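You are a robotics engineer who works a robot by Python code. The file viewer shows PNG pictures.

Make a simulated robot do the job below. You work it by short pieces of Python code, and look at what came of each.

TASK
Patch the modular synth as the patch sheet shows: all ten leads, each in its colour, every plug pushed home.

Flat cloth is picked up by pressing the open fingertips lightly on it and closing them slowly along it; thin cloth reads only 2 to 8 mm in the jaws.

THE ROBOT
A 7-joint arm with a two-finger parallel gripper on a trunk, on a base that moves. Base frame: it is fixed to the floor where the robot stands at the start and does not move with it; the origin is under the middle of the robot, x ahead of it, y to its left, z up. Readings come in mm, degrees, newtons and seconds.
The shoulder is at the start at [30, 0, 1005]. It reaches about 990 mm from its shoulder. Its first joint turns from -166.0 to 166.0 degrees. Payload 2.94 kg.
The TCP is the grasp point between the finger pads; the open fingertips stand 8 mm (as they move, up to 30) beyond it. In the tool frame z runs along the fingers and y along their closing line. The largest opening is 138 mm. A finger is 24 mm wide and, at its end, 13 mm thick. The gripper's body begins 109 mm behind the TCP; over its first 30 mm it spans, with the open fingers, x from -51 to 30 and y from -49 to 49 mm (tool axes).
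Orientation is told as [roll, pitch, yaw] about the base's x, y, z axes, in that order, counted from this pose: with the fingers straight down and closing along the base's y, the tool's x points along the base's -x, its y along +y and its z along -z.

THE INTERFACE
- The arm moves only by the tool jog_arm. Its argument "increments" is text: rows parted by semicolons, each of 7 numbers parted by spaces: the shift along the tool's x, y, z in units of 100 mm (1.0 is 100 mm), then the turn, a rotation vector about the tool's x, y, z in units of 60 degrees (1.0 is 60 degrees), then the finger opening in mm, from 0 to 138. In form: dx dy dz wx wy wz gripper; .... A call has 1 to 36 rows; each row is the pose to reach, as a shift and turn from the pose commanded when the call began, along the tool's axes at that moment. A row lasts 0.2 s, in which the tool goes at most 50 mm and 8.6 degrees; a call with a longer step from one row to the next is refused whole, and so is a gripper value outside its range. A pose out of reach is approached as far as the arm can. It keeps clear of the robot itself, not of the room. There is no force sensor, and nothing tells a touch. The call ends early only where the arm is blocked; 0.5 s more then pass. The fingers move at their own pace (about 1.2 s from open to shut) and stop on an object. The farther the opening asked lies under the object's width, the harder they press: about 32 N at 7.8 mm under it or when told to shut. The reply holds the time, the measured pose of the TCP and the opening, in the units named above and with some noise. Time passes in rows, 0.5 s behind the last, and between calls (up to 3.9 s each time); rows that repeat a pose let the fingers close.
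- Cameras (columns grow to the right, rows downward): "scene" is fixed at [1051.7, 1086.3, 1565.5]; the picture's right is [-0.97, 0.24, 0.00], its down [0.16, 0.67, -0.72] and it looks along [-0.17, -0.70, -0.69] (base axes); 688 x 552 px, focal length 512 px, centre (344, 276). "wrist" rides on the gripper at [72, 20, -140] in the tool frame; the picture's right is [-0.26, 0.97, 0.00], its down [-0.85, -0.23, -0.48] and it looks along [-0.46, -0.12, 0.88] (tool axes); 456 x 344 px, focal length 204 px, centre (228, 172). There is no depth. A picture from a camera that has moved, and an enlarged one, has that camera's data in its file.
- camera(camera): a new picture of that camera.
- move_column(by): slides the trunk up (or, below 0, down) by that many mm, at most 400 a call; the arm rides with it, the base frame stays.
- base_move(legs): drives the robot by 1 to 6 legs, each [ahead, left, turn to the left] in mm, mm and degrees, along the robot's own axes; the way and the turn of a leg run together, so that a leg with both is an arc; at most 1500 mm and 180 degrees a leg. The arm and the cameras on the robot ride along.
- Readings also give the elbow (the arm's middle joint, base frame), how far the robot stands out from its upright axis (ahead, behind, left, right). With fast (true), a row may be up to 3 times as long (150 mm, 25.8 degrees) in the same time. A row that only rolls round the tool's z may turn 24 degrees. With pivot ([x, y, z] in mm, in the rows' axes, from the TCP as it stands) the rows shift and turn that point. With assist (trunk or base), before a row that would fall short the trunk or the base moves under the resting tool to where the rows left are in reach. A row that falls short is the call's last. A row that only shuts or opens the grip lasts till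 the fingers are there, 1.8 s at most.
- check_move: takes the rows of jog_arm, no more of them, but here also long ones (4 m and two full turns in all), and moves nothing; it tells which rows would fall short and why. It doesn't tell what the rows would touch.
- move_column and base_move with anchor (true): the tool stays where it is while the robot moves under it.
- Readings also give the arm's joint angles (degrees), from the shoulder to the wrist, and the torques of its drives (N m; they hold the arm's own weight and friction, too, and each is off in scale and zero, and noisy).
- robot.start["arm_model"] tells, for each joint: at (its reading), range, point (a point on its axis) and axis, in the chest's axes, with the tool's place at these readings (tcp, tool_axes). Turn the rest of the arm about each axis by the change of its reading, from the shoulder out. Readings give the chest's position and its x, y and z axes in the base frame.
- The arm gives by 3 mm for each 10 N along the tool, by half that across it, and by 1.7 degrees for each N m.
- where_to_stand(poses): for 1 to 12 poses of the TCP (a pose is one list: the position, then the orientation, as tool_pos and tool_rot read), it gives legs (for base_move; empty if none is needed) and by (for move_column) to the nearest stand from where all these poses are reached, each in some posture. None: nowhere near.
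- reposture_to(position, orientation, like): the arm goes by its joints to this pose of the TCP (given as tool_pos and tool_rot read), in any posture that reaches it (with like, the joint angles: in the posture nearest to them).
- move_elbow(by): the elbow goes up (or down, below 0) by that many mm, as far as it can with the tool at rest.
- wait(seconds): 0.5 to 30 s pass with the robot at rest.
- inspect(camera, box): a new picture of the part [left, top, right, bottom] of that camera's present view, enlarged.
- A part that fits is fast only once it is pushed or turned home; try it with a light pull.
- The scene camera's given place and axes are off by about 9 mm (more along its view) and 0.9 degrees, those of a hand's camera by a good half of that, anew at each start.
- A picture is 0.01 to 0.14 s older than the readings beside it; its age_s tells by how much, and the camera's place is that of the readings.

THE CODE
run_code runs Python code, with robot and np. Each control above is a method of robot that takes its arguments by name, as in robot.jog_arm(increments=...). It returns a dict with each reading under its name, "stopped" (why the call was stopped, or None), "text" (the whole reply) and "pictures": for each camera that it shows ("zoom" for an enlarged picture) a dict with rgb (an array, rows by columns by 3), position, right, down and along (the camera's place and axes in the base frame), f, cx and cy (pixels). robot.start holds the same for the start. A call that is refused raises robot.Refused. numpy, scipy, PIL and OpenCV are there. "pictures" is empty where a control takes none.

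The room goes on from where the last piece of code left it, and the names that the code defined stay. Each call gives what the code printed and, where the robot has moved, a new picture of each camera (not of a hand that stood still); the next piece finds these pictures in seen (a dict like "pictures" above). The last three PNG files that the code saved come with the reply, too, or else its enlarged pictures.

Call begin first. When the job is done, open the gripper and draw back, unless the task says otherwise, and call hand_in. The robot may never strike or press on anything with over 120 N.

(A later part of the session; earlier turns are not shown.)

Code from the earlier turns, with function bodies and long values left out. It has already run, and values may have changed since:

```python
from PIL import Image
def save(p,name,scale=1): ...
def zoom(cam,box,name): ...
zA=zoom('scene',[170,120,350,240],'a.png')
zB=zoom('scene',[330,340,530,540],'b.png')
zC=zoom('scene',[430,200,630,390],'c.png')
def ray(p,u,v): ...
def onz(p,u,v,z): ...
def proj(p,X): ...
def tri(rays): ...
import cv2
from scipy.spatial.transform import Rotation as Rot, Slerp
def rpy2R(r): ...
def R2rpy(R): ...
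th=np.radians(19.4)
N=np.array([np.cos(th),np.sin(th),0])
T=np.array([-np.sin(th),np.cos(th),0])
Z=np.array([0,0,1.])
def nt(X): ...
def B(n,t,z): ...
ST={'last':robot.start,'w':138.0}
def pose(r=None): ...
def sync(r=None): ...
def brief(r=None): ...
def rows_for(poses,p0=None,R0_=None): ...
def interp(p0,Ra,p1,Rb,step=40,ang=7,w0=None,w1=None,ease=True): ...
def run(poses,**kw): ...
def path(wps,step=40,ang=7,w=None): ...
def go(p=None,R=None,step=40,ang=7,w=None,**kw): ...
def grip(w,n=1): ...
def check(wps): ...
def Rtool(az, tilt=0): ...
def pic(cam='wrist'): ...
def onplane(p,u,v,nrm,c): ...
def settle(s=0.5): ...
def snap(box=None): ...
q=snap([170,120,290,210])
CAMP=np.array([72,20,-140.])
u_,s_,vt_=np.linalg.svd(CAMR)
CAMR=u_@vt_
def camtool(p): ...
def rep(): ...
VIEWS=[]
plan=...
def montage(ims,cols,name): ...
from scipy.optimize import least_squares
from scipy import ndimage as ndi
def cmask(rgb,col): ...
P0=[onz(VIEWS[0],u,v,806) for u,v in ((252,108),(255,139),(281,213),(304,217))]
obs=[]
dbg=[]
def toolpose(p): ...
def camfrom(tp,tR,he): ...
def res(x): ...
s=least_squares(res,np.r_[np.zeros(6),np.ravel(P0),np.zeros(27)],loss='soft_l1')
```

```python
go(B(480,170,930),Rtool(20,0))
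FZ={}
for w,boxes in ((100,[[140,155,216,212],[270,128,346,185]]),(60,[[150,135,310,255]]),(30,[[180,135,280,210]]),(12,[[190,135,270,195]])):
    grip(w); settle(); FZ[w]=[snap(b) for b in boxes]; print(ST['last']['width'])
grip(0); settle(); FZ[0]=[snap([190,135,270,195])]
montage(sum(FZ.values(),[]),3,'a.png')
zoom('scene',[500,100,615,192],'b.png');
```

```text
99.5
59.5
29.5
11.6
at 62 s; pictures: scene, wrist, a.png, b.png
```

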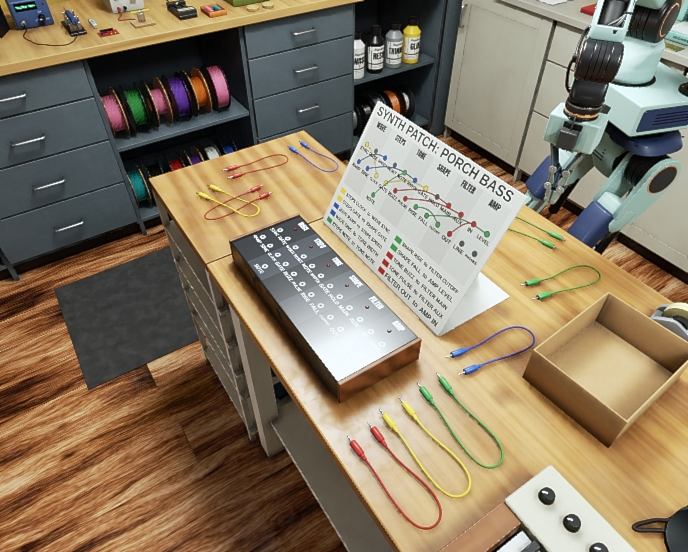

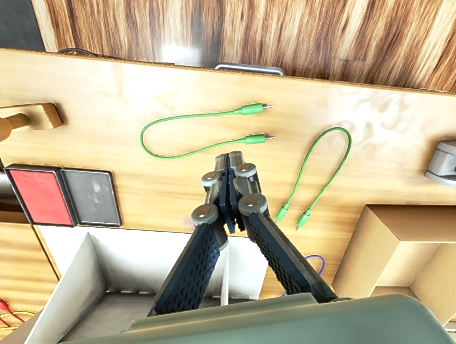

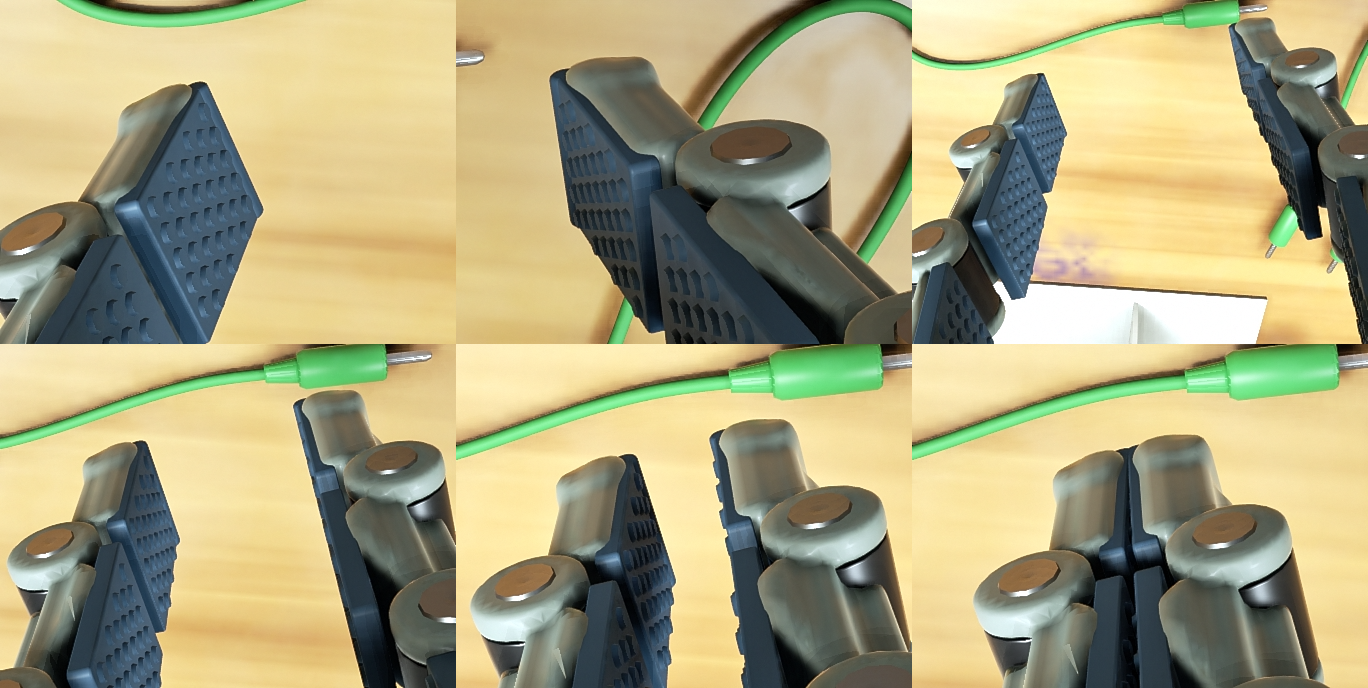

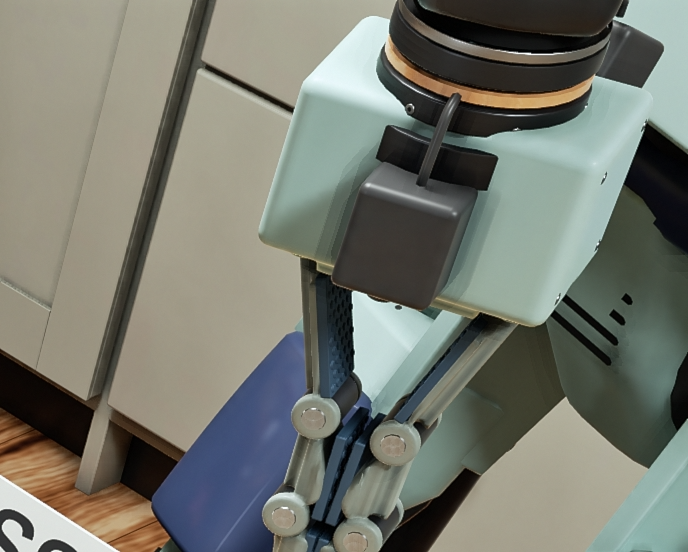

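```python
fobs=[(100,0,-1,1,0,(205,83)),(100,0,-1,-1,0,(263,212)),(100,0,-1,1,1,(133,200)),(100,1,1,1,0,(95,72)),(100,1,1,-1,0,(115,222)),(100,1,1,1,1,(184,160)),
(60,0,-1,1,0,(1045-912,74)),(60,0,-1,-1,0,(1067-912,135)),(60,0,1,1,0,(1229-912,25)),
(30,0,-1,1,0,(147,442-344)),(30,0,-1,-1,0,(180,541-344)),(30,0,1,1,0,(293,403-344)),
(12,0,-1,1,0,(637-456,456-344)),(12,0,-1,-1,0,(676-456,582-344)),(12,0,1,1,0,(709-456,435-344))]
WS={100:99.5,60:59.5,30:29.5,12:11.6};wi={100:0,60:1,30:2,12:3}
obs=[o for o in obs if (o[0],o[1]) not in((4,2),(6,2))]
def res2(x):
    r=list(res(x[:45]));he=x[:6];tz=x[45:49];hw,L,dw=x[49:52]
    for w,k,sy,sx,b,u in fobs:
        p=FZ[w][k];c=camfrom(np.zeros(3),np.eye(3),he);c.update(f=p['f'],cx=p['cx'],cy=p['cy'])
        r+=list((proj(c,[sx*hw,sy*(WS[w]+dw)/2,tz[wi[w]]-b*L])-u)/3)
    return np.r_[r,(hw-11.5)/1,(L-24)/5,dw/1.5]
s=least_squares(res2,np.r_[s.x[:45],20,26,29,30,12,24,0],loss='soft_l1')
sd=np.sqrt(np.diag(np.linalg.inv(s.jac.T@s.jac)))
print(s.x[:6],sd[:6]);print(s.x[45:],sd[45:]);print(nt(s.x[6:18].reshape(4,3)));print(res2(s.x)[-33:-3]*3)
```

```text
[ 6.92 -0.24  1.27  0.13 -0.47  0.29] [1.18 0.74 2.2  0.3  0.24 0.2 ]
[22.16 27.93 28.32 26.91 11.84 32.15  0.15] [1.88 2.21 2.03 1.97 0.2  0.98 0.52]
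[[448.43 194.37 805.23]
 [487.86 202.73 805.17]
 [617.08 263.35 805.2 ]
 [625.98 302.3  805.21]]
[ -1.63  -0.57  -0.55  -0.43   9.15   0.73   1.58  -0.52   4.43  -1.43 -18.24   5.96  -1.83  -0.75   0.39   0.12   0.01   0.18  -1.42  -1.05   0.6
   0.89   0.05  -0.21  -1.55  -1.59   0.7    0.79   0.     0.41]
at 62 s; pictures: none, as the robot has not moved
```

```python
HE=s.x[:6].copy(); HE[2]+=0.8
def fixcam(p):
    tp,tR=toolpose(p); p['nom']={k:p[k] for k in('position','right','down','along')}
    p['ep'],p['eR']=tp,tR; p.update(camfrom(tp,tR,HE)); return p
def wsnap(box=None): return fixcam(snap(box))
def wlook(X,wd=76):
    p,R=pose(); c=camfrom(p,R,HE); c.update(f=204.2,cx=228,cy=172); u=proj(c,X); h=wd*344/456
    x0=np.clip(u[0]-wd/2,0,456-wd);y0=np.clip(u[1]-h/2,0,344-h)
    return wsnap([x0,y0,x0+wd,y0+h])
grip(60)
go(B(488,195,860),Rtool(-25,0)); settle(1); brief()
pa=wlook(B(488,203,805),100); save(pa,'a.png',2)
print({k:v for k,v in pa.items() if k in('f','cx','cy')})
```

```text
t 66.3 ntz [487.08 196.36 860.8 ] rot [0.0, -0.3, -5.8] w 60.3 q [-40.0, 42.9, 4.7, 101.2, -5.8, 36.0, 53.9] stop None
{'f': 931.1, 'cx': 187.0, 'cy': 279.2}
at 66 s; pictures: scene, wrist, a.png
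```

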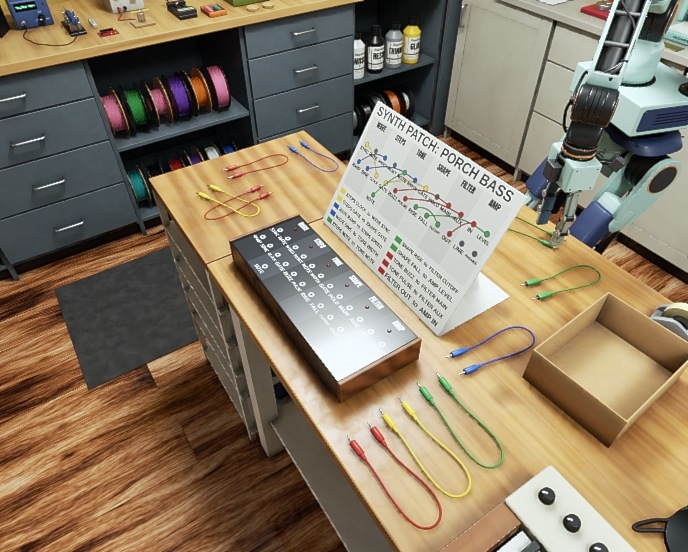

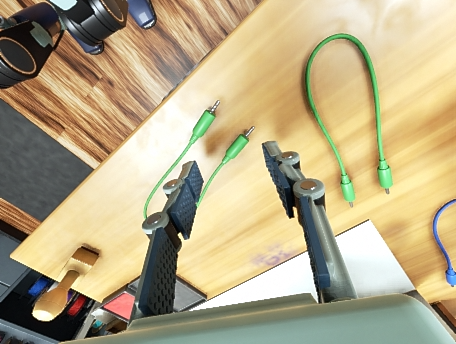

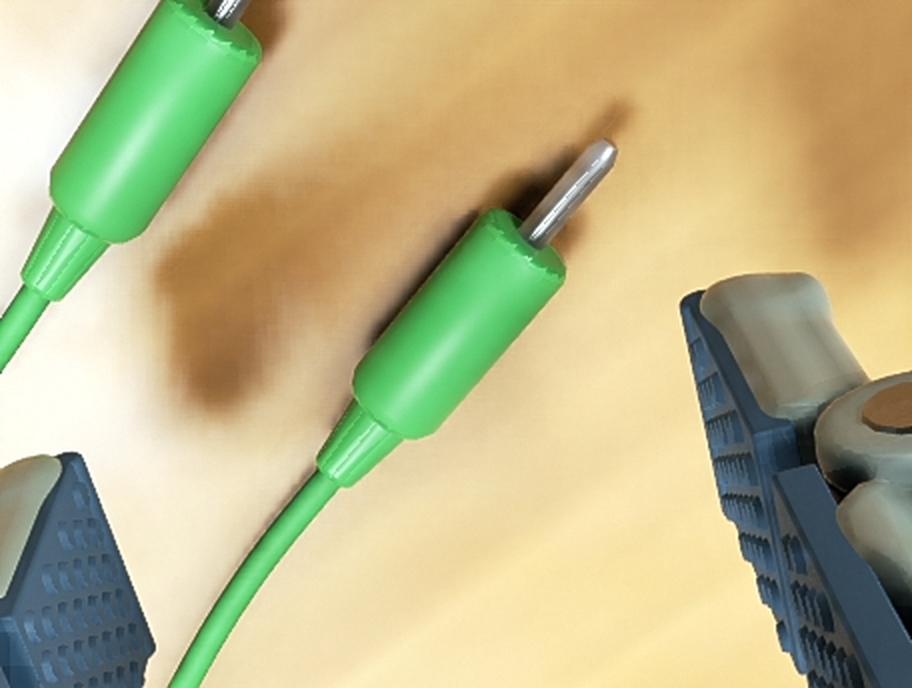

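```python
pts=[onz(pa,u/2,v/2,805) for u,v in ((612,140),(532,243),(384,414),(334,477))]
print(nt(np.array(pts)),[np.linalg.norm(pts[i]-pts[i+1]) for i in range(3)])
dep=(pts[1]-pa['position'])@pa['along'];print(dep)
def wd(p,a,b,X): return np.hypot(a[0]-b[0],a[1]-b[1])*((X-p['position'])@p['along'])/p['f']
m=cmask(pa['rgb'],'g');d=ndi.distance_transform_edt(m)
for u,v in ((480,303),(455,332),(420,372),(370,432),(345,463),(270,553)):
    X=onz(pa,u/2,v/2,805);print(2*d[v//2-3:v//2+4,u//2-3:u//2+4].max()*((X-pa['position'])@pa['along'])/pa['f'])
def plen(p,pts,z=802): 
    from scipy.interpolate import splprep,splev
    P=np.array([onz(p,u,v,z) for u,v in pts]);tck,_=splprep(P[:,:2].T,s=0,k=3);Q=np.array(splev(np.linspace(0,1,200),tck)).T
    return round(np.linalg.norm(np.diff(Q,axis=0),axis=1).sum()),nt(P[0]),nt(P[-1])
L={'red far':(zA,[(268,223),(320,208),(370,187),(420,179),(448,190),(445,208),(410,223),(350,237),(290,250)]),
'blue far':(zA,[(490,174),(530,206),(570,234),(610,243),(638,232),(636,208),(600,188),(560,170),(533,155)]),
'yel far':(zA,[(197,319),(250,343),(300,362),(333,380),(337,403),(305,415),(265,403),(210,373),(156,349)]),
'red far2':(zA,[(298,322),(240,347),(190,372),(145,400),(133,417),(160,426),(210,413),(280,377),(331,349)]),
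'red near':(zB,[(168,333),(210,395),(255,465),(300,510),(340,518),(372,487),(355,430),(295,370),(245,322),(222,293)]),
'yel near':(zB,[(254,254),(295,312),(340,380),(385,420),(425,431),(453,400),(432,343),(375,285),(330,247),(309,222)]),
'grn near':(zB,[(356,178),(390,230),(430,292),(475,338),(515,351),(544,322),(522,268),(470,215),(430,178),(408,151)]),
'blue near':(zC,[(166,433),(220,407),(265,379),(310,369),(345,383),(355,410),(325,437),(265,459),(205,478)]),
'grn2':(zC,[(379,232),(420,218),(460,196),(500,190),(535,203),(547,227),(520,246),(465,259),(412,268)])}
for k,(p,q_) in L.items(): print(k,plen(p,q_))
```

```text
[[480.71 230.32 805.  ]
 [484.1  216.87 805.  ]
 [489.02 191.49 805.  ]
 [491.3  181.9  805.  ]] [np.float64(13.875995303436856), np.float64(25.854517188734892), np.float64(9.849980749099045)]
202.07876217151934
11.30029069915755
11.321150272460246
11.242662978635666
6.799298988324564
5.63249983464206
3.3491945599582227
red far (299, array([ 924.11, -511.6 ,  802.  ]), array([ 926.01, -470.48,  802.  ]))
blue far (305, array([ 756.16, -483.47,  802.  ]), array([ 715.26, -489.83,  802.  ]))
yel far (305, array([1015.5 , -427.02,  802.  ]), array([1052.3 , -409.51,  802.  ]))
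red far2 (297, array([ 959.54, -386.45,  802.  ]), array([ 954.58, -346.01,  802.  ]))
red near (298, array([1119.03,  379.35,  802.  ]), array([1078.95,  376.44,  802.  ]))
yel near (298, array([1048.39,  366.82,  802.  ]), array([1007.79,  368.05,  802.  ]))
grn near (300, array([964.32, 360.17, 802.  ]), array([924.33, 363.05, 802.  ]))
blue near (292, array([833.1 , 303.99, 802.  ]), array([837.09, 343.63, 802.  ]))
grn2 (291, array([573.94, 251.65, 802.  ]), array([582.8 , 289.83, 802.  ]))
at 66 s; pictures: none, as the robot has not moved
```

```python
AM=robot.start['arm_model']
def fk(q):
    pts=np.array(AM['point'],float);ax=np.array(AM['axis'],float);ax/=np.linalg.norm(ax,axis=1)[:,None]
    R=np.eye(3);t=np.zeros(3);P=[];A=[]
    for i in range(7):
        P.append(R@pts[i]+t);A.append(R@ax[i])
        Ri=Rot.from_rotvec(ax[i]*np.radians(q[i]-AM['at'][i])).as_matrix()
        t=t+R@(pts[i]-Ri@pts[i]);R=R@Ri
    return R@np.array(AM['tcp'])+t,R@np.array(AM['tool_axes']).T,np.array(P),np.array(A)
def chest(r=None):
    r=r or ST['last']; return np.array(r['chest position']),np.array(r['chest axes']).T
def jac(r=None,off=(0,0,29)):
    r=r or ST['last'];p,R,P,A=fk(r['joint angles']);c,C=chest(r)
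    return C@np.cross(A,(p+R@np.array(off))-P).T/1000
c,C=chest();print(c+C@fk(ST['last']['joint angles'])[0],ST['last']['tool_pos'],ST['last']['chest axes'])
TIPZ=29.
def grasp_geom(al,h=4.5,m=3):
    a=np.array([np.sin(np.radians(al)),0,np.cos(np.radians(al))]);d=np.array([-a[2],0,a[0]])
    return np.array([-12,0,TIPZ])-d*h+a*(24*a[0]+m),a,d
def grasp_pose(F,ax,al,down=-Z,h=4.5,m=3):
    Ft,a,d=grasp_geom(al,h,m); ax=ax/np.linalg.norm(ax); dn=down-ax*(down@ax); dn/=np.linalg.norm(dn)
    R=np.stack([ax,dn,np.cross(ax,dn)],1)@np.stack([a,d,np.cross(a,d)],1).T
    return F-R@Ft,R
F=pts[1];ax=pts[1]-pts[2];ax/=np.linalg.norm(ax)
gp,gR=grasp_pose(F,ax,35);print(nt(gp),R2rpy(gR))
print(check([(B(488,195,920),ST['R']),(B(488,195,920),Rtool(-79,0)),(gp+60*Z,gR),(gp,gR)]))
```

```text
[396.54 346.49 861.47] [394.2, 347.0, 860.8] [[1.0, 0.0, 0.0], [0.0, 1.0, 0.0], [0.0, 0.0, 1.0]]
[490.5  183.84 826.96] [ -0.    55.   -59.62]
every row is in reach
at 66 s; pictures: scene, wrist
```

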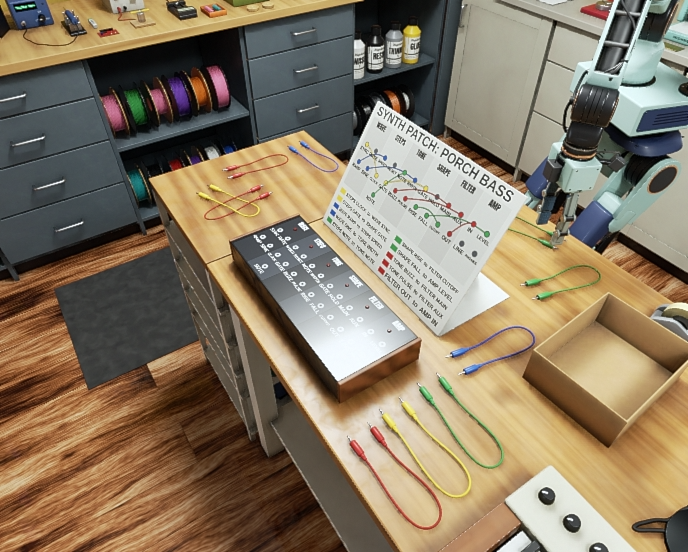

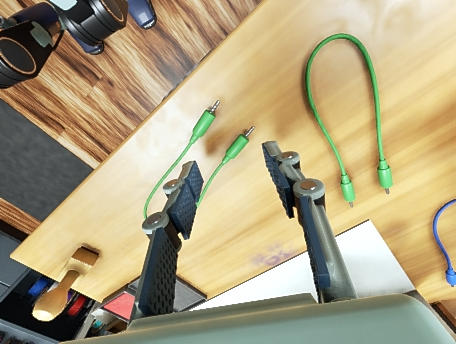

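```python
run(path([(B(488,195,920),None),(B(488,195,920),Rtool(-79,0)),(gp+70*Z,gR)],w=24)); go(gp+40*Z,step=15); settle(1); brief(); print(ST['last']['elbow'])
from PIL import ImageDraw
def plugwire(F,a):
    a=a/np.linalg.norm(a);u=np.cross(a,[.3,.5,.8]);u/=np.linalg.norm(u);v=np.cross(a,u);an=np.linspace(0,2*np.pi,25)
    return [F+a*s_+r_*(np.outer(np.cos(an),u)+np.outer(np.sin(an),v)) for s_,r_ in((0,5.6),(-26,5.6),(13,1.5),(-36,2.6))]+[np.array([F+14*a,F-36*a])]
def draw(p,name,wires=(),pts=(),scale=2,col=(255,0,255)):
    im=Image.fromarray(p['rgb'].astype(np.uint8));im=im.resize((int(im.width*scale),int(im.height*scale)),Image.LANCZOS);d=ImageDraw.Draw(im)
    for w in wires: d.line([tuple(x) for x in proj(p,w)*scale],fill=col,width=1)
    for X in pts:
        u,v=proj(p,X)*scale; d.line([(u-5,v),(u+5,v)],fill=(0,255,255));d.line([(u,v-5),(u,v+5)],fill=(0,255,255))
    if name: im.save(name)
    return np.array(im)
pb=wlook(F,120);draw(pb,'a.png',plugwire(F,ax))
```

```text
t 72.7 ntz [489.85 184.67 868.2 ] rot [0.0, 54.8, -59.5] w 24.4 q [2.2, 60.4, 25.1, 97.1, 40.2, 51.2, 40.9] stop None
[358.2, 0.5, 1304.0]
at 73 s; pictures: scene, wrist, a.png
```

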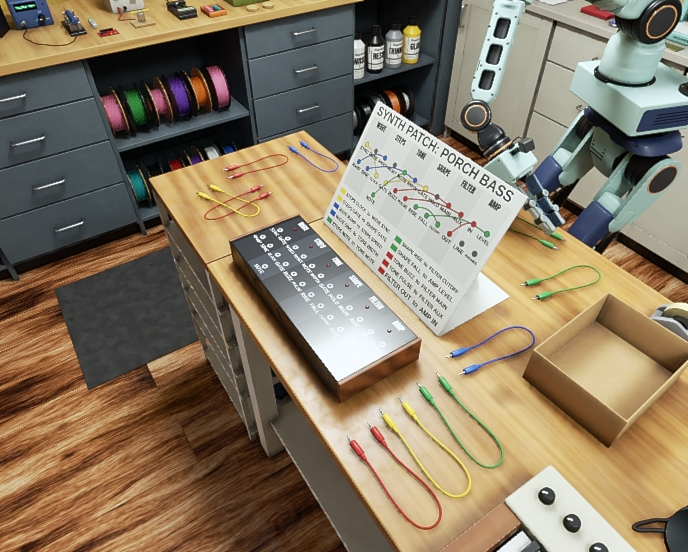

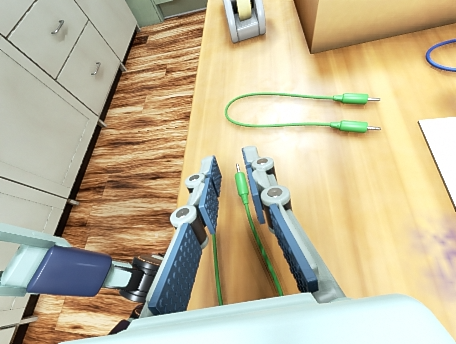

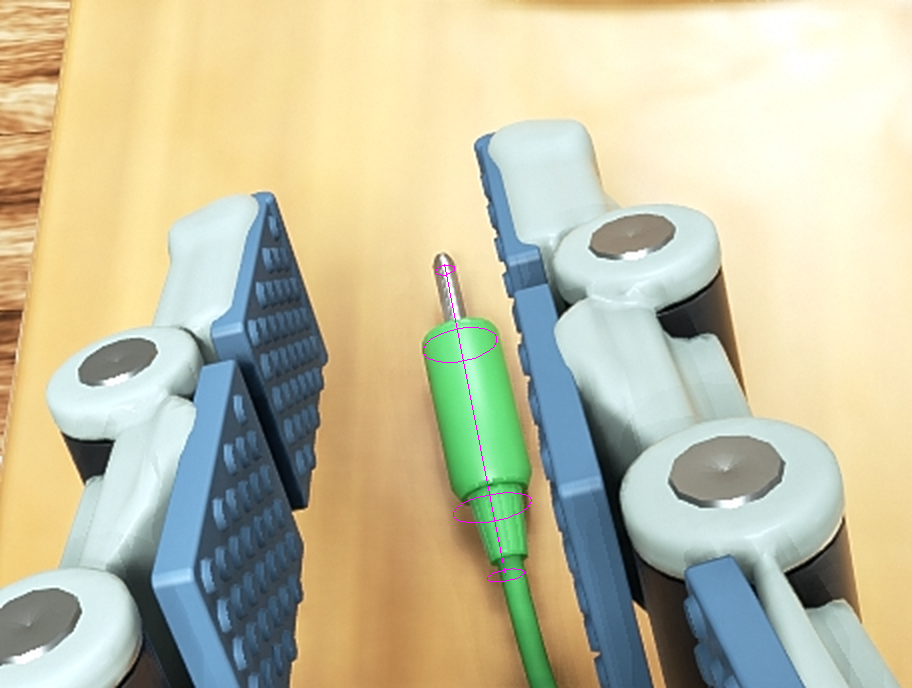

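```python
def tq(n=3):
    a=[]
    for i in range(n): a.append(settle()['joint torques'])
    return np.mean(a,0)
gp=gp+ax*1.5
go(gp+8*Z,step=10); 
J=jac();print(J[2])
for dz in (6,5,4,3,2,1,0,-1):
    go(gp+dz*Z); t_=tq(2); r=ST['last']; c,C=chest()
    print(dz,t_,'read',nt(pose()[0]-gp),r['tool_rot'],'fk',nt(c+C@fk(r['joint angles'])[0]-gp))
pb=wlook(F,120);draw(pb,'a.png',plugwire(F,ax))
zs=zoom('scene',[500,190,590,262],'b.png')
```

```text
[ 0.   -0.35  0.33 -0.07  0.12  0.19  0.  ]
6 [  0.3  -18.88   5.01  -3.12   0.65   1.11  -0.01] read [-1.06 -0.5   5.84] [0.0, 54.8, -59.5] fk [-0.41 -1.03  6.36]
5 [  0.09 -18.96   4.92  -3.     0.65   1.1   -0.02] read [-1.06 -0.82  4.54] [0.0, 54.8, -59.5] fk [ 0.31 -1.2   5.57]
4 [  0.28 -18.93   4.95  -2.85   0.63   1.06   0.01] read [-1.22 -0.66  4.04] [0.0, 54.8, -59.5] fk [ 0.16 -1.02  4.44]
3 [  0.14 -18.77   5.01  -3.02   0.64   1.1    0.02] read [-1.33  1.71  2.84] [0.0, 54.8, -59.5] fk [-0.7   0.09  3.26]
2 [  0.29 -19.14   5.05  -2.94   0.66   1.12  -0.01] read [-1.79  1.03  2.64] [0.1, 54.7, -59.7] fk [-0.57 -0.11  2.58]
1 [  0.23 -18.99   5.03  -2.88   0.64   1.1   -0.02] read [-0.74  1.29  1.64] [0.1, 54.7, -59.4] fk [-0.73  0.08  1.45]
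0 [  0.17 -19.01   5.09  -2.81   0.65   1.12   0.  ] read [-0.74 -0.51  0.44] [0.1, 54.7, -59.4] fk [ 0.75 -0.24  0.96]
-1 [  0.31 -18.93   5.05  -3.02   0.62   1.1    0.  ] read [-0.74 -0.51  0.44] [0.1, 54.7, -59.4] fk [ 0.75 -0.24  0.96]
at 86 s; pictures: scene, wrist, a.png, b.png
```

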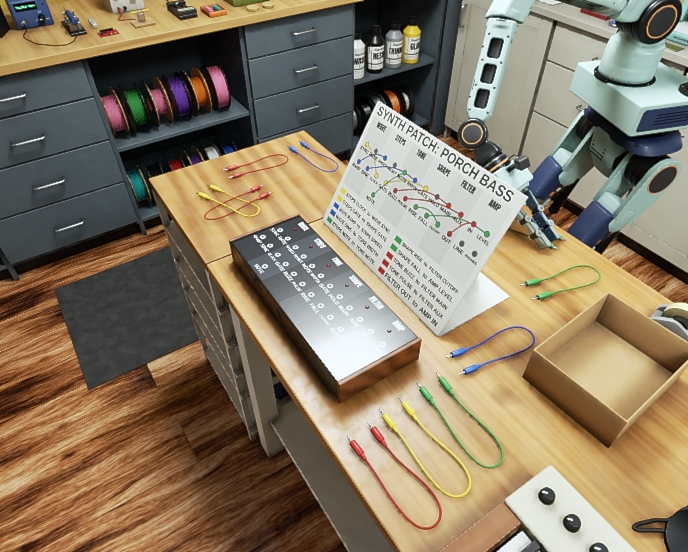

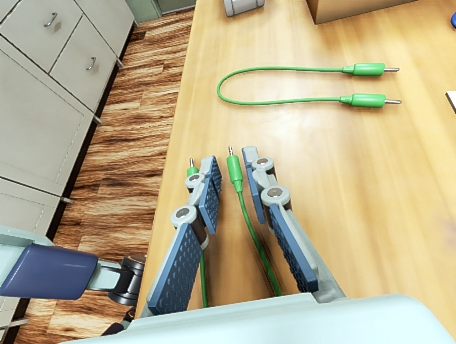

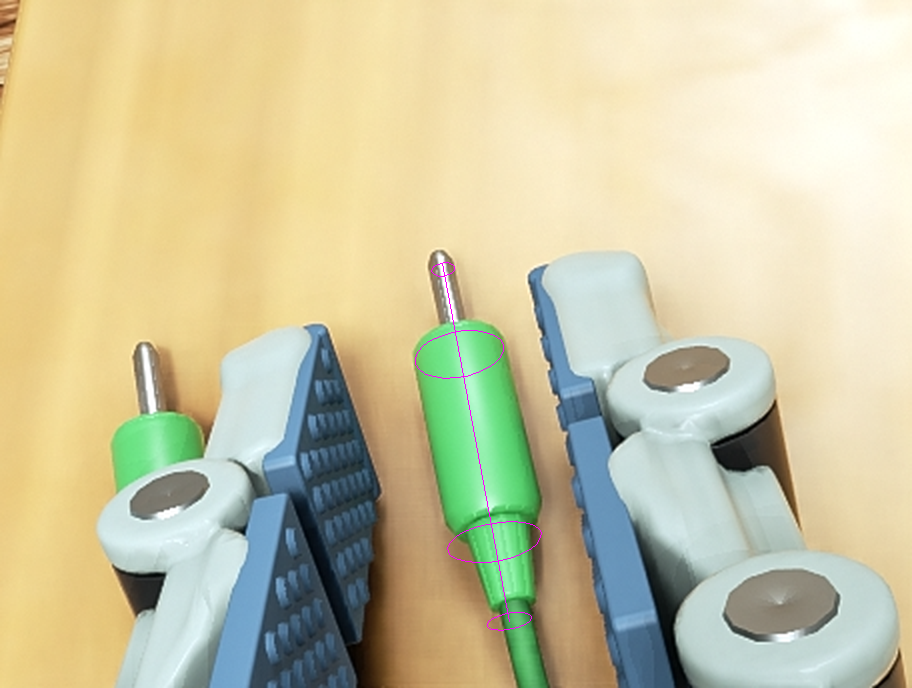

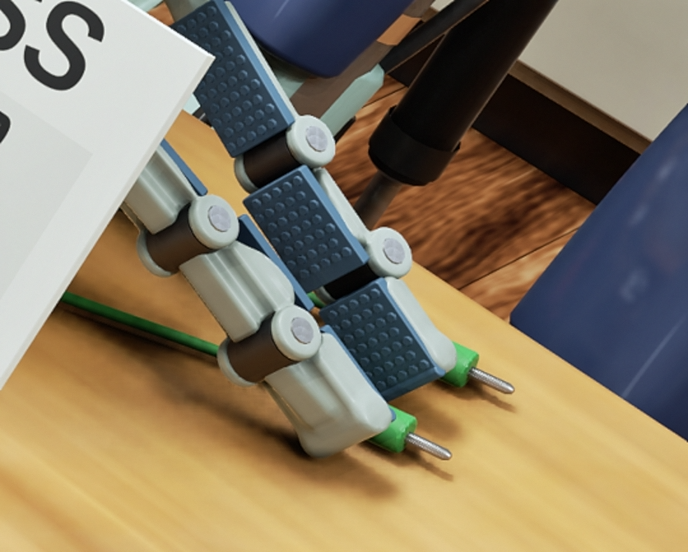

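```python
for dz in (-2,-3,-4,-5):
    go(gp+dz*Z); t_=tq(2); r=ST['last']; c,C=chest()
    print(dz,t_,'read',nt(pose()[0]-gp),r['tool_rot'],'fk',nt(c+C@fk(r['joint angles'])[0]-gp))
    if t_[5]<0.85: break
zs=zoom('scene',[500,190,590,262],'b.png')
```

```text
-2 [ -0.37 -17.33   4.25  -2.34   0.26   0.68   0.  ] read [-0.6   0.5  -0.06] [0.0, 54.9, -59.6] fk [ 0.32 -0.09  0.1 ]
at 87 s; pictures: scene, wrist, b.png
```

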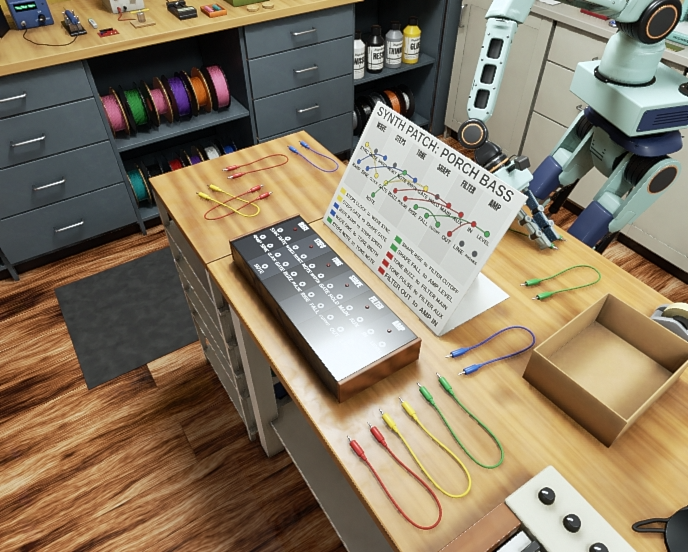

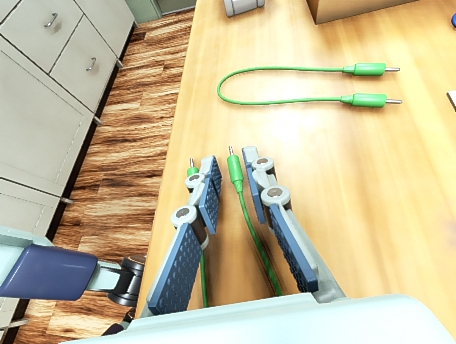

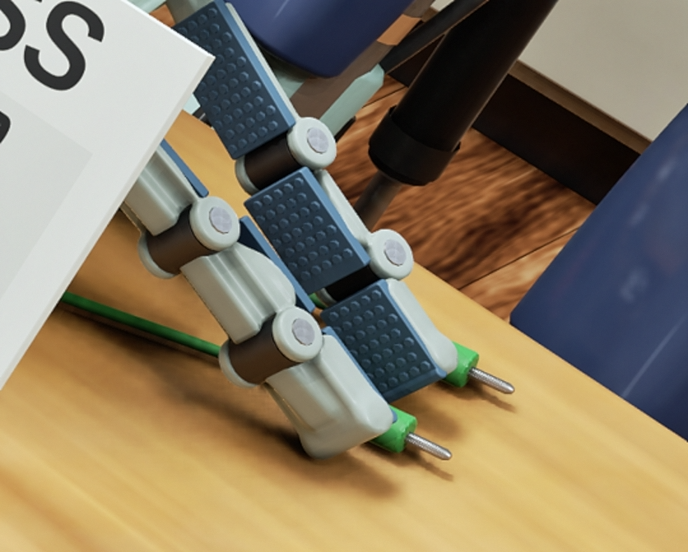

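```python
go(gp+0*Z); grip(14); grip(0); print(tq(1),ST['last']['width'])
pb=wlook(F,120);draw(pb,'a.png',plugwire(F,ax))
zs=zoom('scene',[500,190,590,262],'b.png')
go(gp+80*Z,step=15); settle(); brief()
pc=wlook(F+80*Z,120);draw(pc,'c.png',plugwire(F+80*Z,ax));
```

```text
[  0.41 -18.97   5.27  -2.95   0.67   1.1   -0.04] 11.4
t 91.8 ntz [489.6  186.36 908.3 ] rot [0.1, 54.9, -59.6] w 11.4 q [2.5, 55.2, 25.8, 99.1, 40.7, 53.3, 43.5] stop None
at 92 s; pictures: scene, wrist, a.png, b.png, c.png
```

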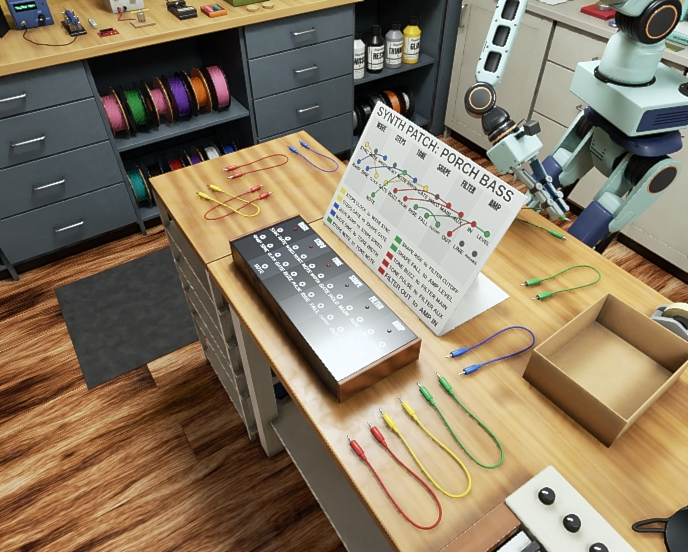

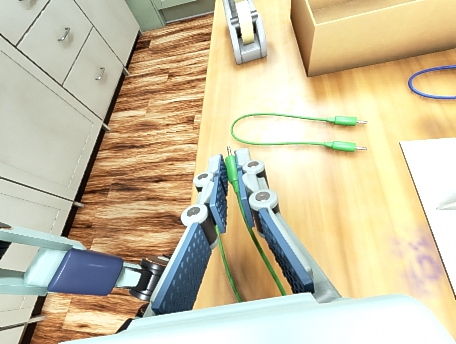

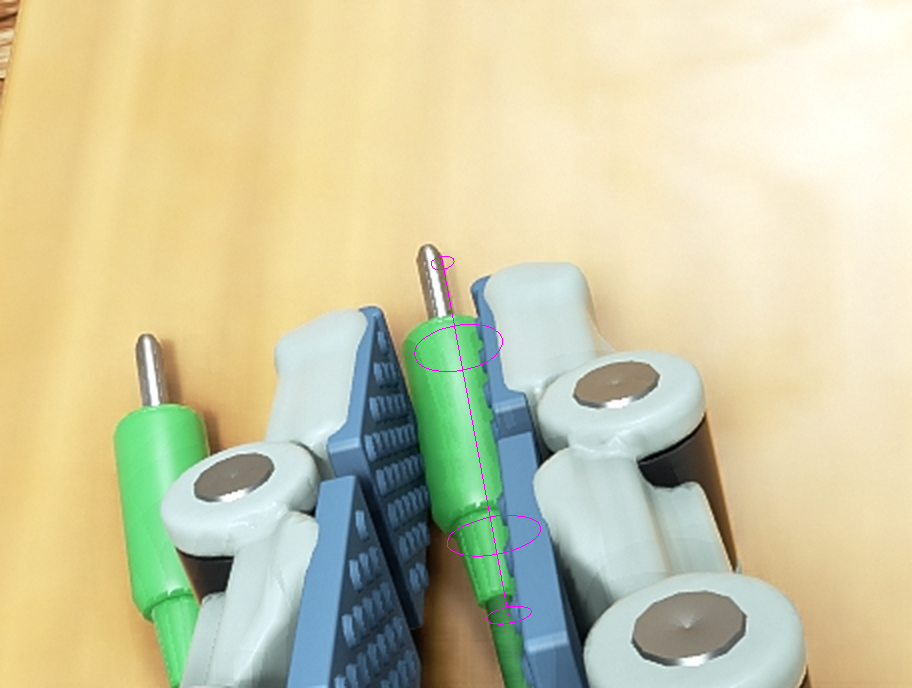

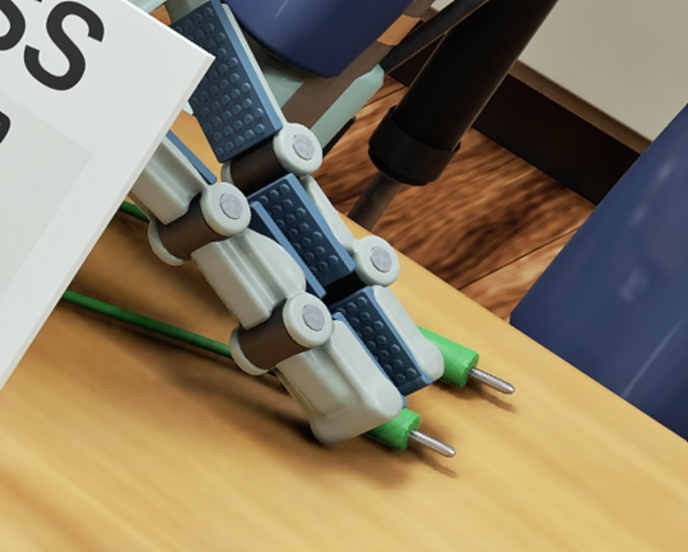

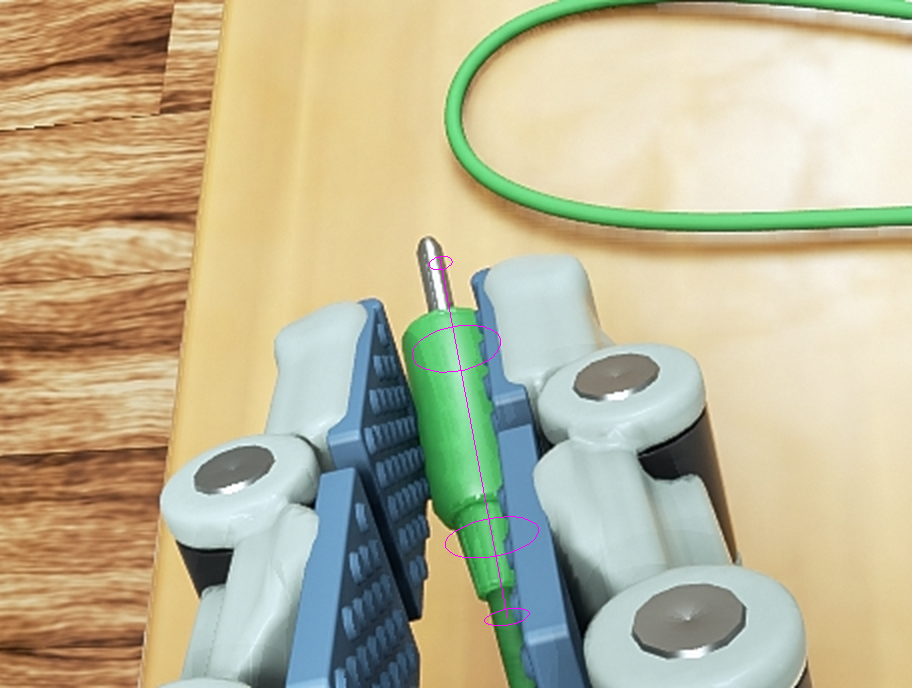

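```python
go(gp+200*Z+T*60,step=20); settle(1); z1=zoom('scene',[460,60,660,290],'a.png')
go(gp+330*Z+T*100,step=20); settle(2); z2=zoom('scene',[460,40,660,290],'a.png')
montage([z1,z2],2,'a.png')
```

```text
at 100 s; pictures: scene, wrist, a.png
```

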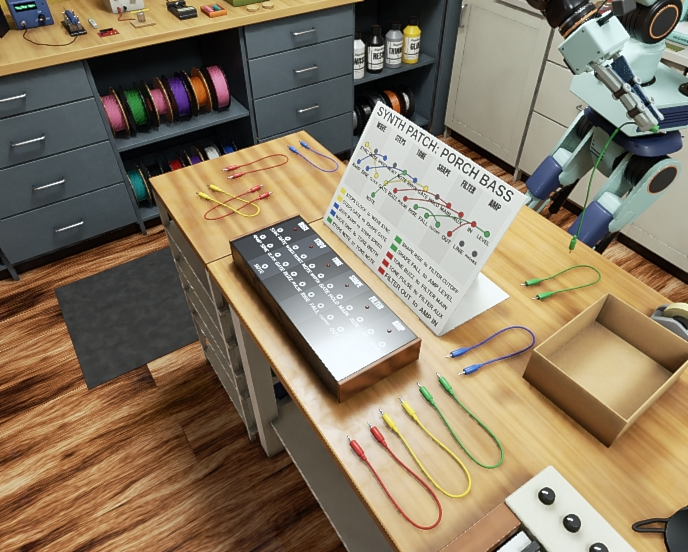

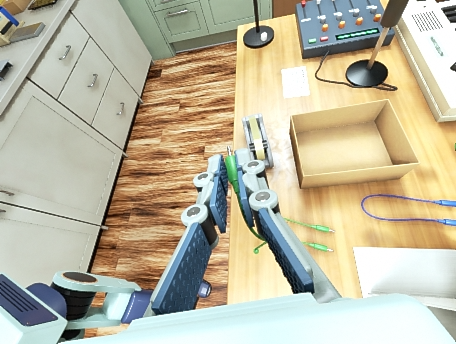

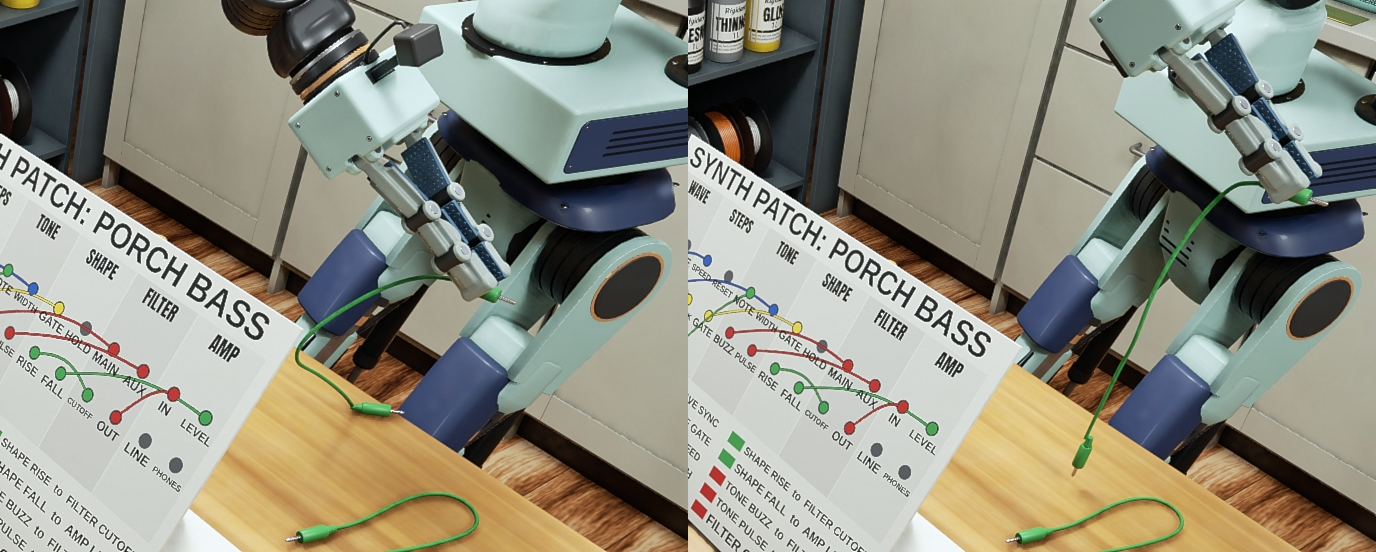

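```python
R1=Rtool(-79,35)
p1=B(470,260,1150)
print(check([(p1,ST['R']),(p1,Rtool(-79,0)),(p1,R1)]))
run(path([(p1,None),(p1,R1)],step=20,ang=5)); settle(2); brief()
z2=zoom('scene',[500,30,680,270],'a.png')
pc=wsnap([170,110,290,200]); save(pc,'b.png',2)
```

```text
every row is in reach
t 112.4 ntz [ 469.79  260.76 1150.1 ] rot [-0.2, -35.2, -59.3] w 11.4 q [-58.2, 37.3, 12.4, 67.0, -34.4, 99.5, 130.3] stop None
at 115 s; pictures: scene, wrist, a.png, b.png
```

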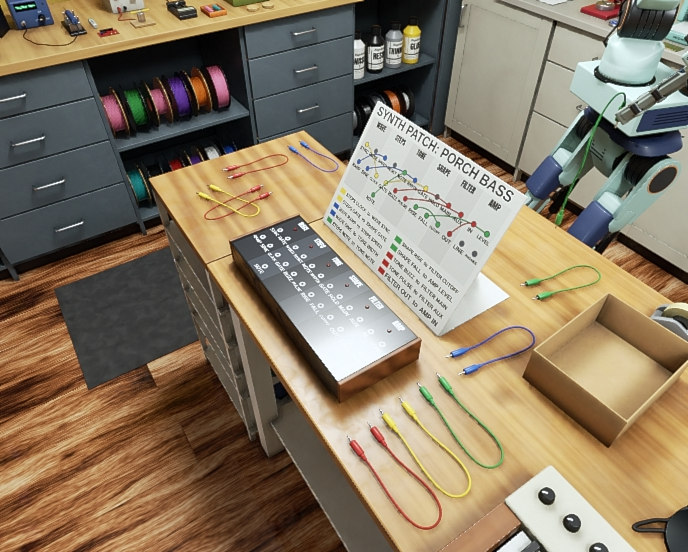

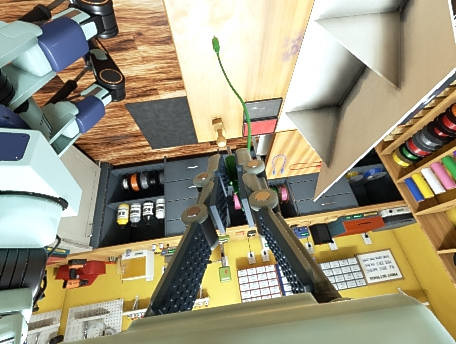

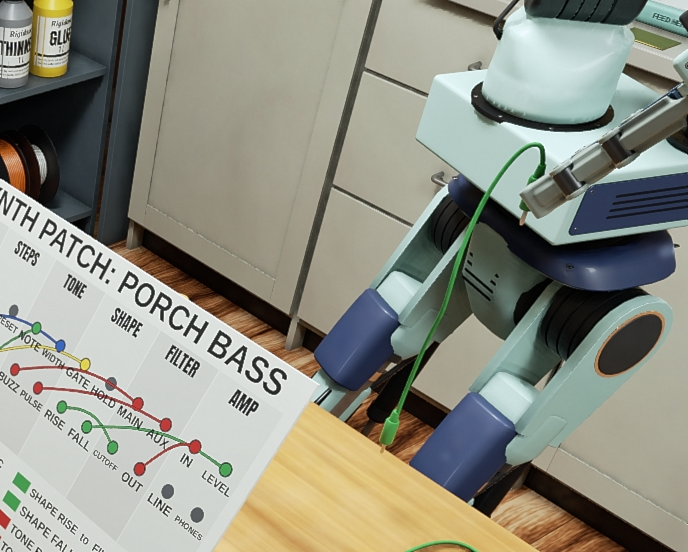

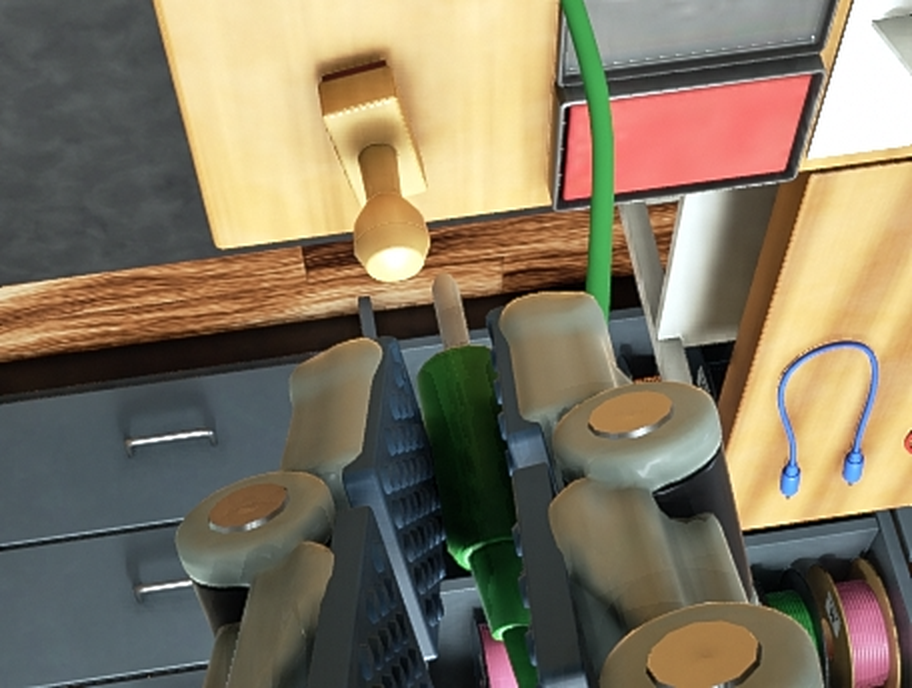

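```python
run(path([(B(450,150,1230),Rtool(-79,0)),(B(450,50,1230),Rtool(-110,-40))],step=20,ang=5)); brief()
def base_to(n,t,hd,**kw):
    x,y,h=ST['last']['robot x, y, heading']; P=B(n,t,0); d=P[:2]-[x,y]; c_,s_=np.cos(np.radians(h)),np.sin(np.radians(h))
    turn=(hd+np.degrees(th)-h+180)%360-180
    legs=[]
    if np.linalg.norm(d)>3: legs.append([float(c_*d[0]+s_*d[1]),float(-s_*d[0]+c_*d[1]),0])
    if abs(turn)>.7: legs.append([0,0,float(turn)])
    r=robot.base_move(legs=legs,**kw);ST['last']=r;settle();sync()
    x,y,h=ST['last']['robot x, y, heading'];print('base',nt([x,y,0]),h-np.degrees(th),r['stopped'],r['stands out'],'chest',r['chest position']);return r
base_to(40,-330,0); brief()
```

```text
t 119.1 ntz [ 450.83   49.46 1229.9 ] rot [0.1, 39.6, -90.6] w 11.4 q [-4.8, -0.3, -1.2, 108.3, 41.6, 73.4, 81.3] stop None
base [  39.39 -328.01    0.  ] -0.29999999999999716 None [454.0, 283.0, 283.0, 283.0] chest [146.6, -299.6, 1154.5]
t 124.5 ntz [ 446.53 -136.15 1230.2 ] rot [0.3, 40.1, -71.5] w 11.4 q [-4.7, -0.3, -1.3, 108.6, 42.1, 73.3, 80.8] stop None
at 125 s; pictures: scene, wrist
```

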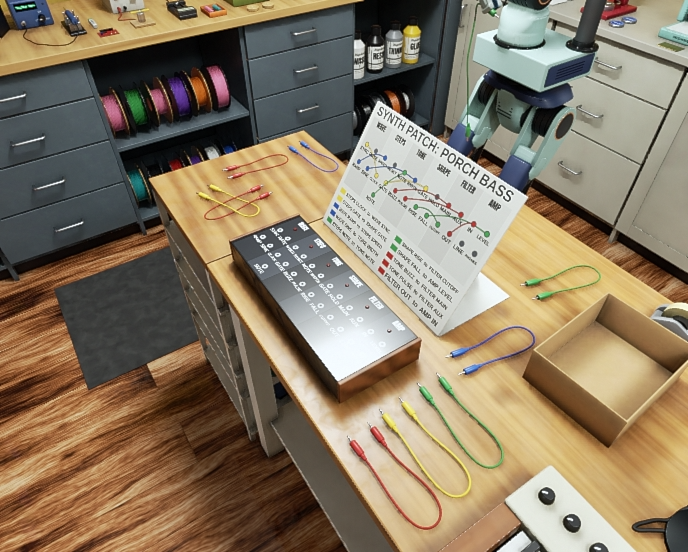

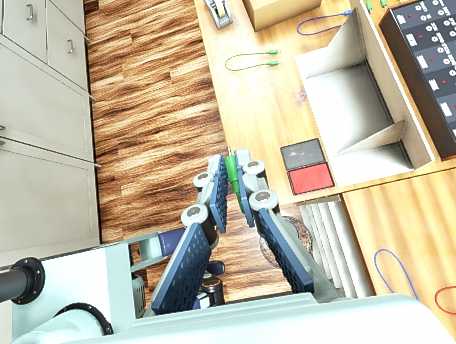

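```python
def azv(a): return np.cos(np.radians(a))*N+np.sin(np.radians(a))*T
def lay(n,t,z,az,al=35): return grasp_pose(B(n,t,z),azv(az),al)
w1=[(B(480,-330,1230),Rtool(-125,-45)),lay(760,-270,1180,50),lay(775,-255,1100,45)]
w2=[lay(850,-250,1020,45),lay(900,-240,920,42),lay(935,-230,840,40),lay(940,-228,808,40)]
print(check(w1+w2))
run(path(w1,step=20,ang=5));settle(1);brief()
zoom('scene',[230,20,450,230],'a.png');
```

```text
every row is in reach
t 138.0 ntz [ 752.13 -277.48 1123.3 ] rot [0.0, 55.1, -115.4] w 11.4 q [1.7, 33.2, -13.0, 90.3, 77.5, 51.2, 73.6] stop None
at 138 s; pictures: scene, wrist, a.png
```

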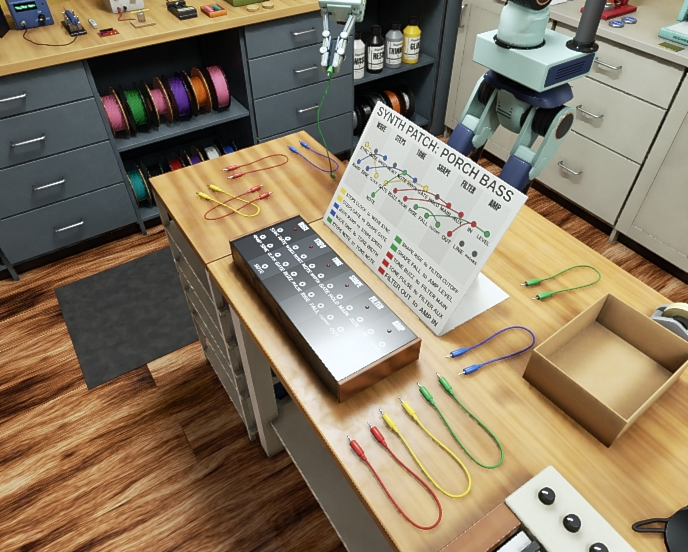

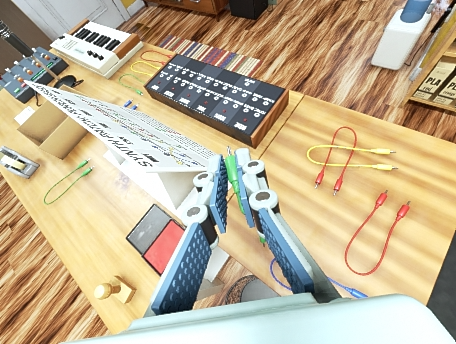

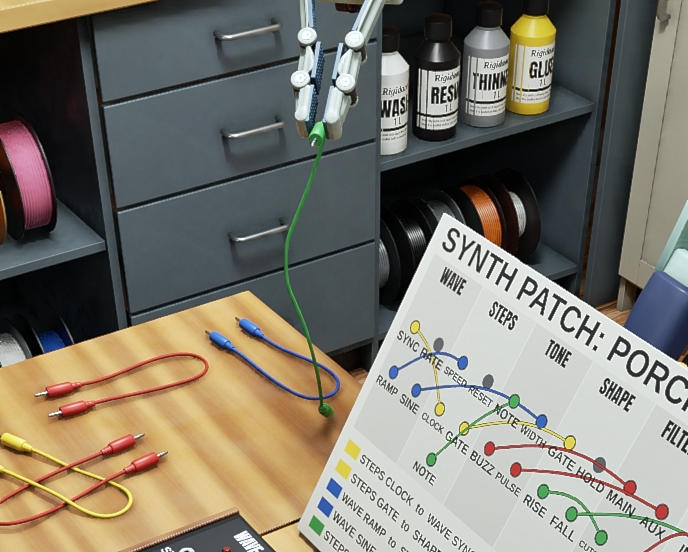

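```python
run(path(w2[:2],step=20,ang=5));settle();z1=zoom('scene',[220,90,380,230],'a.png')
run(path(w2[2:3],step=15,ang=5));settle();brief();z2=zoom('scene',[220,90,380,230],'a.png');montage([z1,z2],2,'a.png')
```

```text
t 144.1 ntz [ 910.03 -252.09  862.1 ] rot [0.4, 54.8, -120.1] w 11.4 q [1.7, 81.1, -9.3, 41.9, 83.0, 40.6, 79.0] stop None
at 144 s; pictures: scene, wrist, a.png
```

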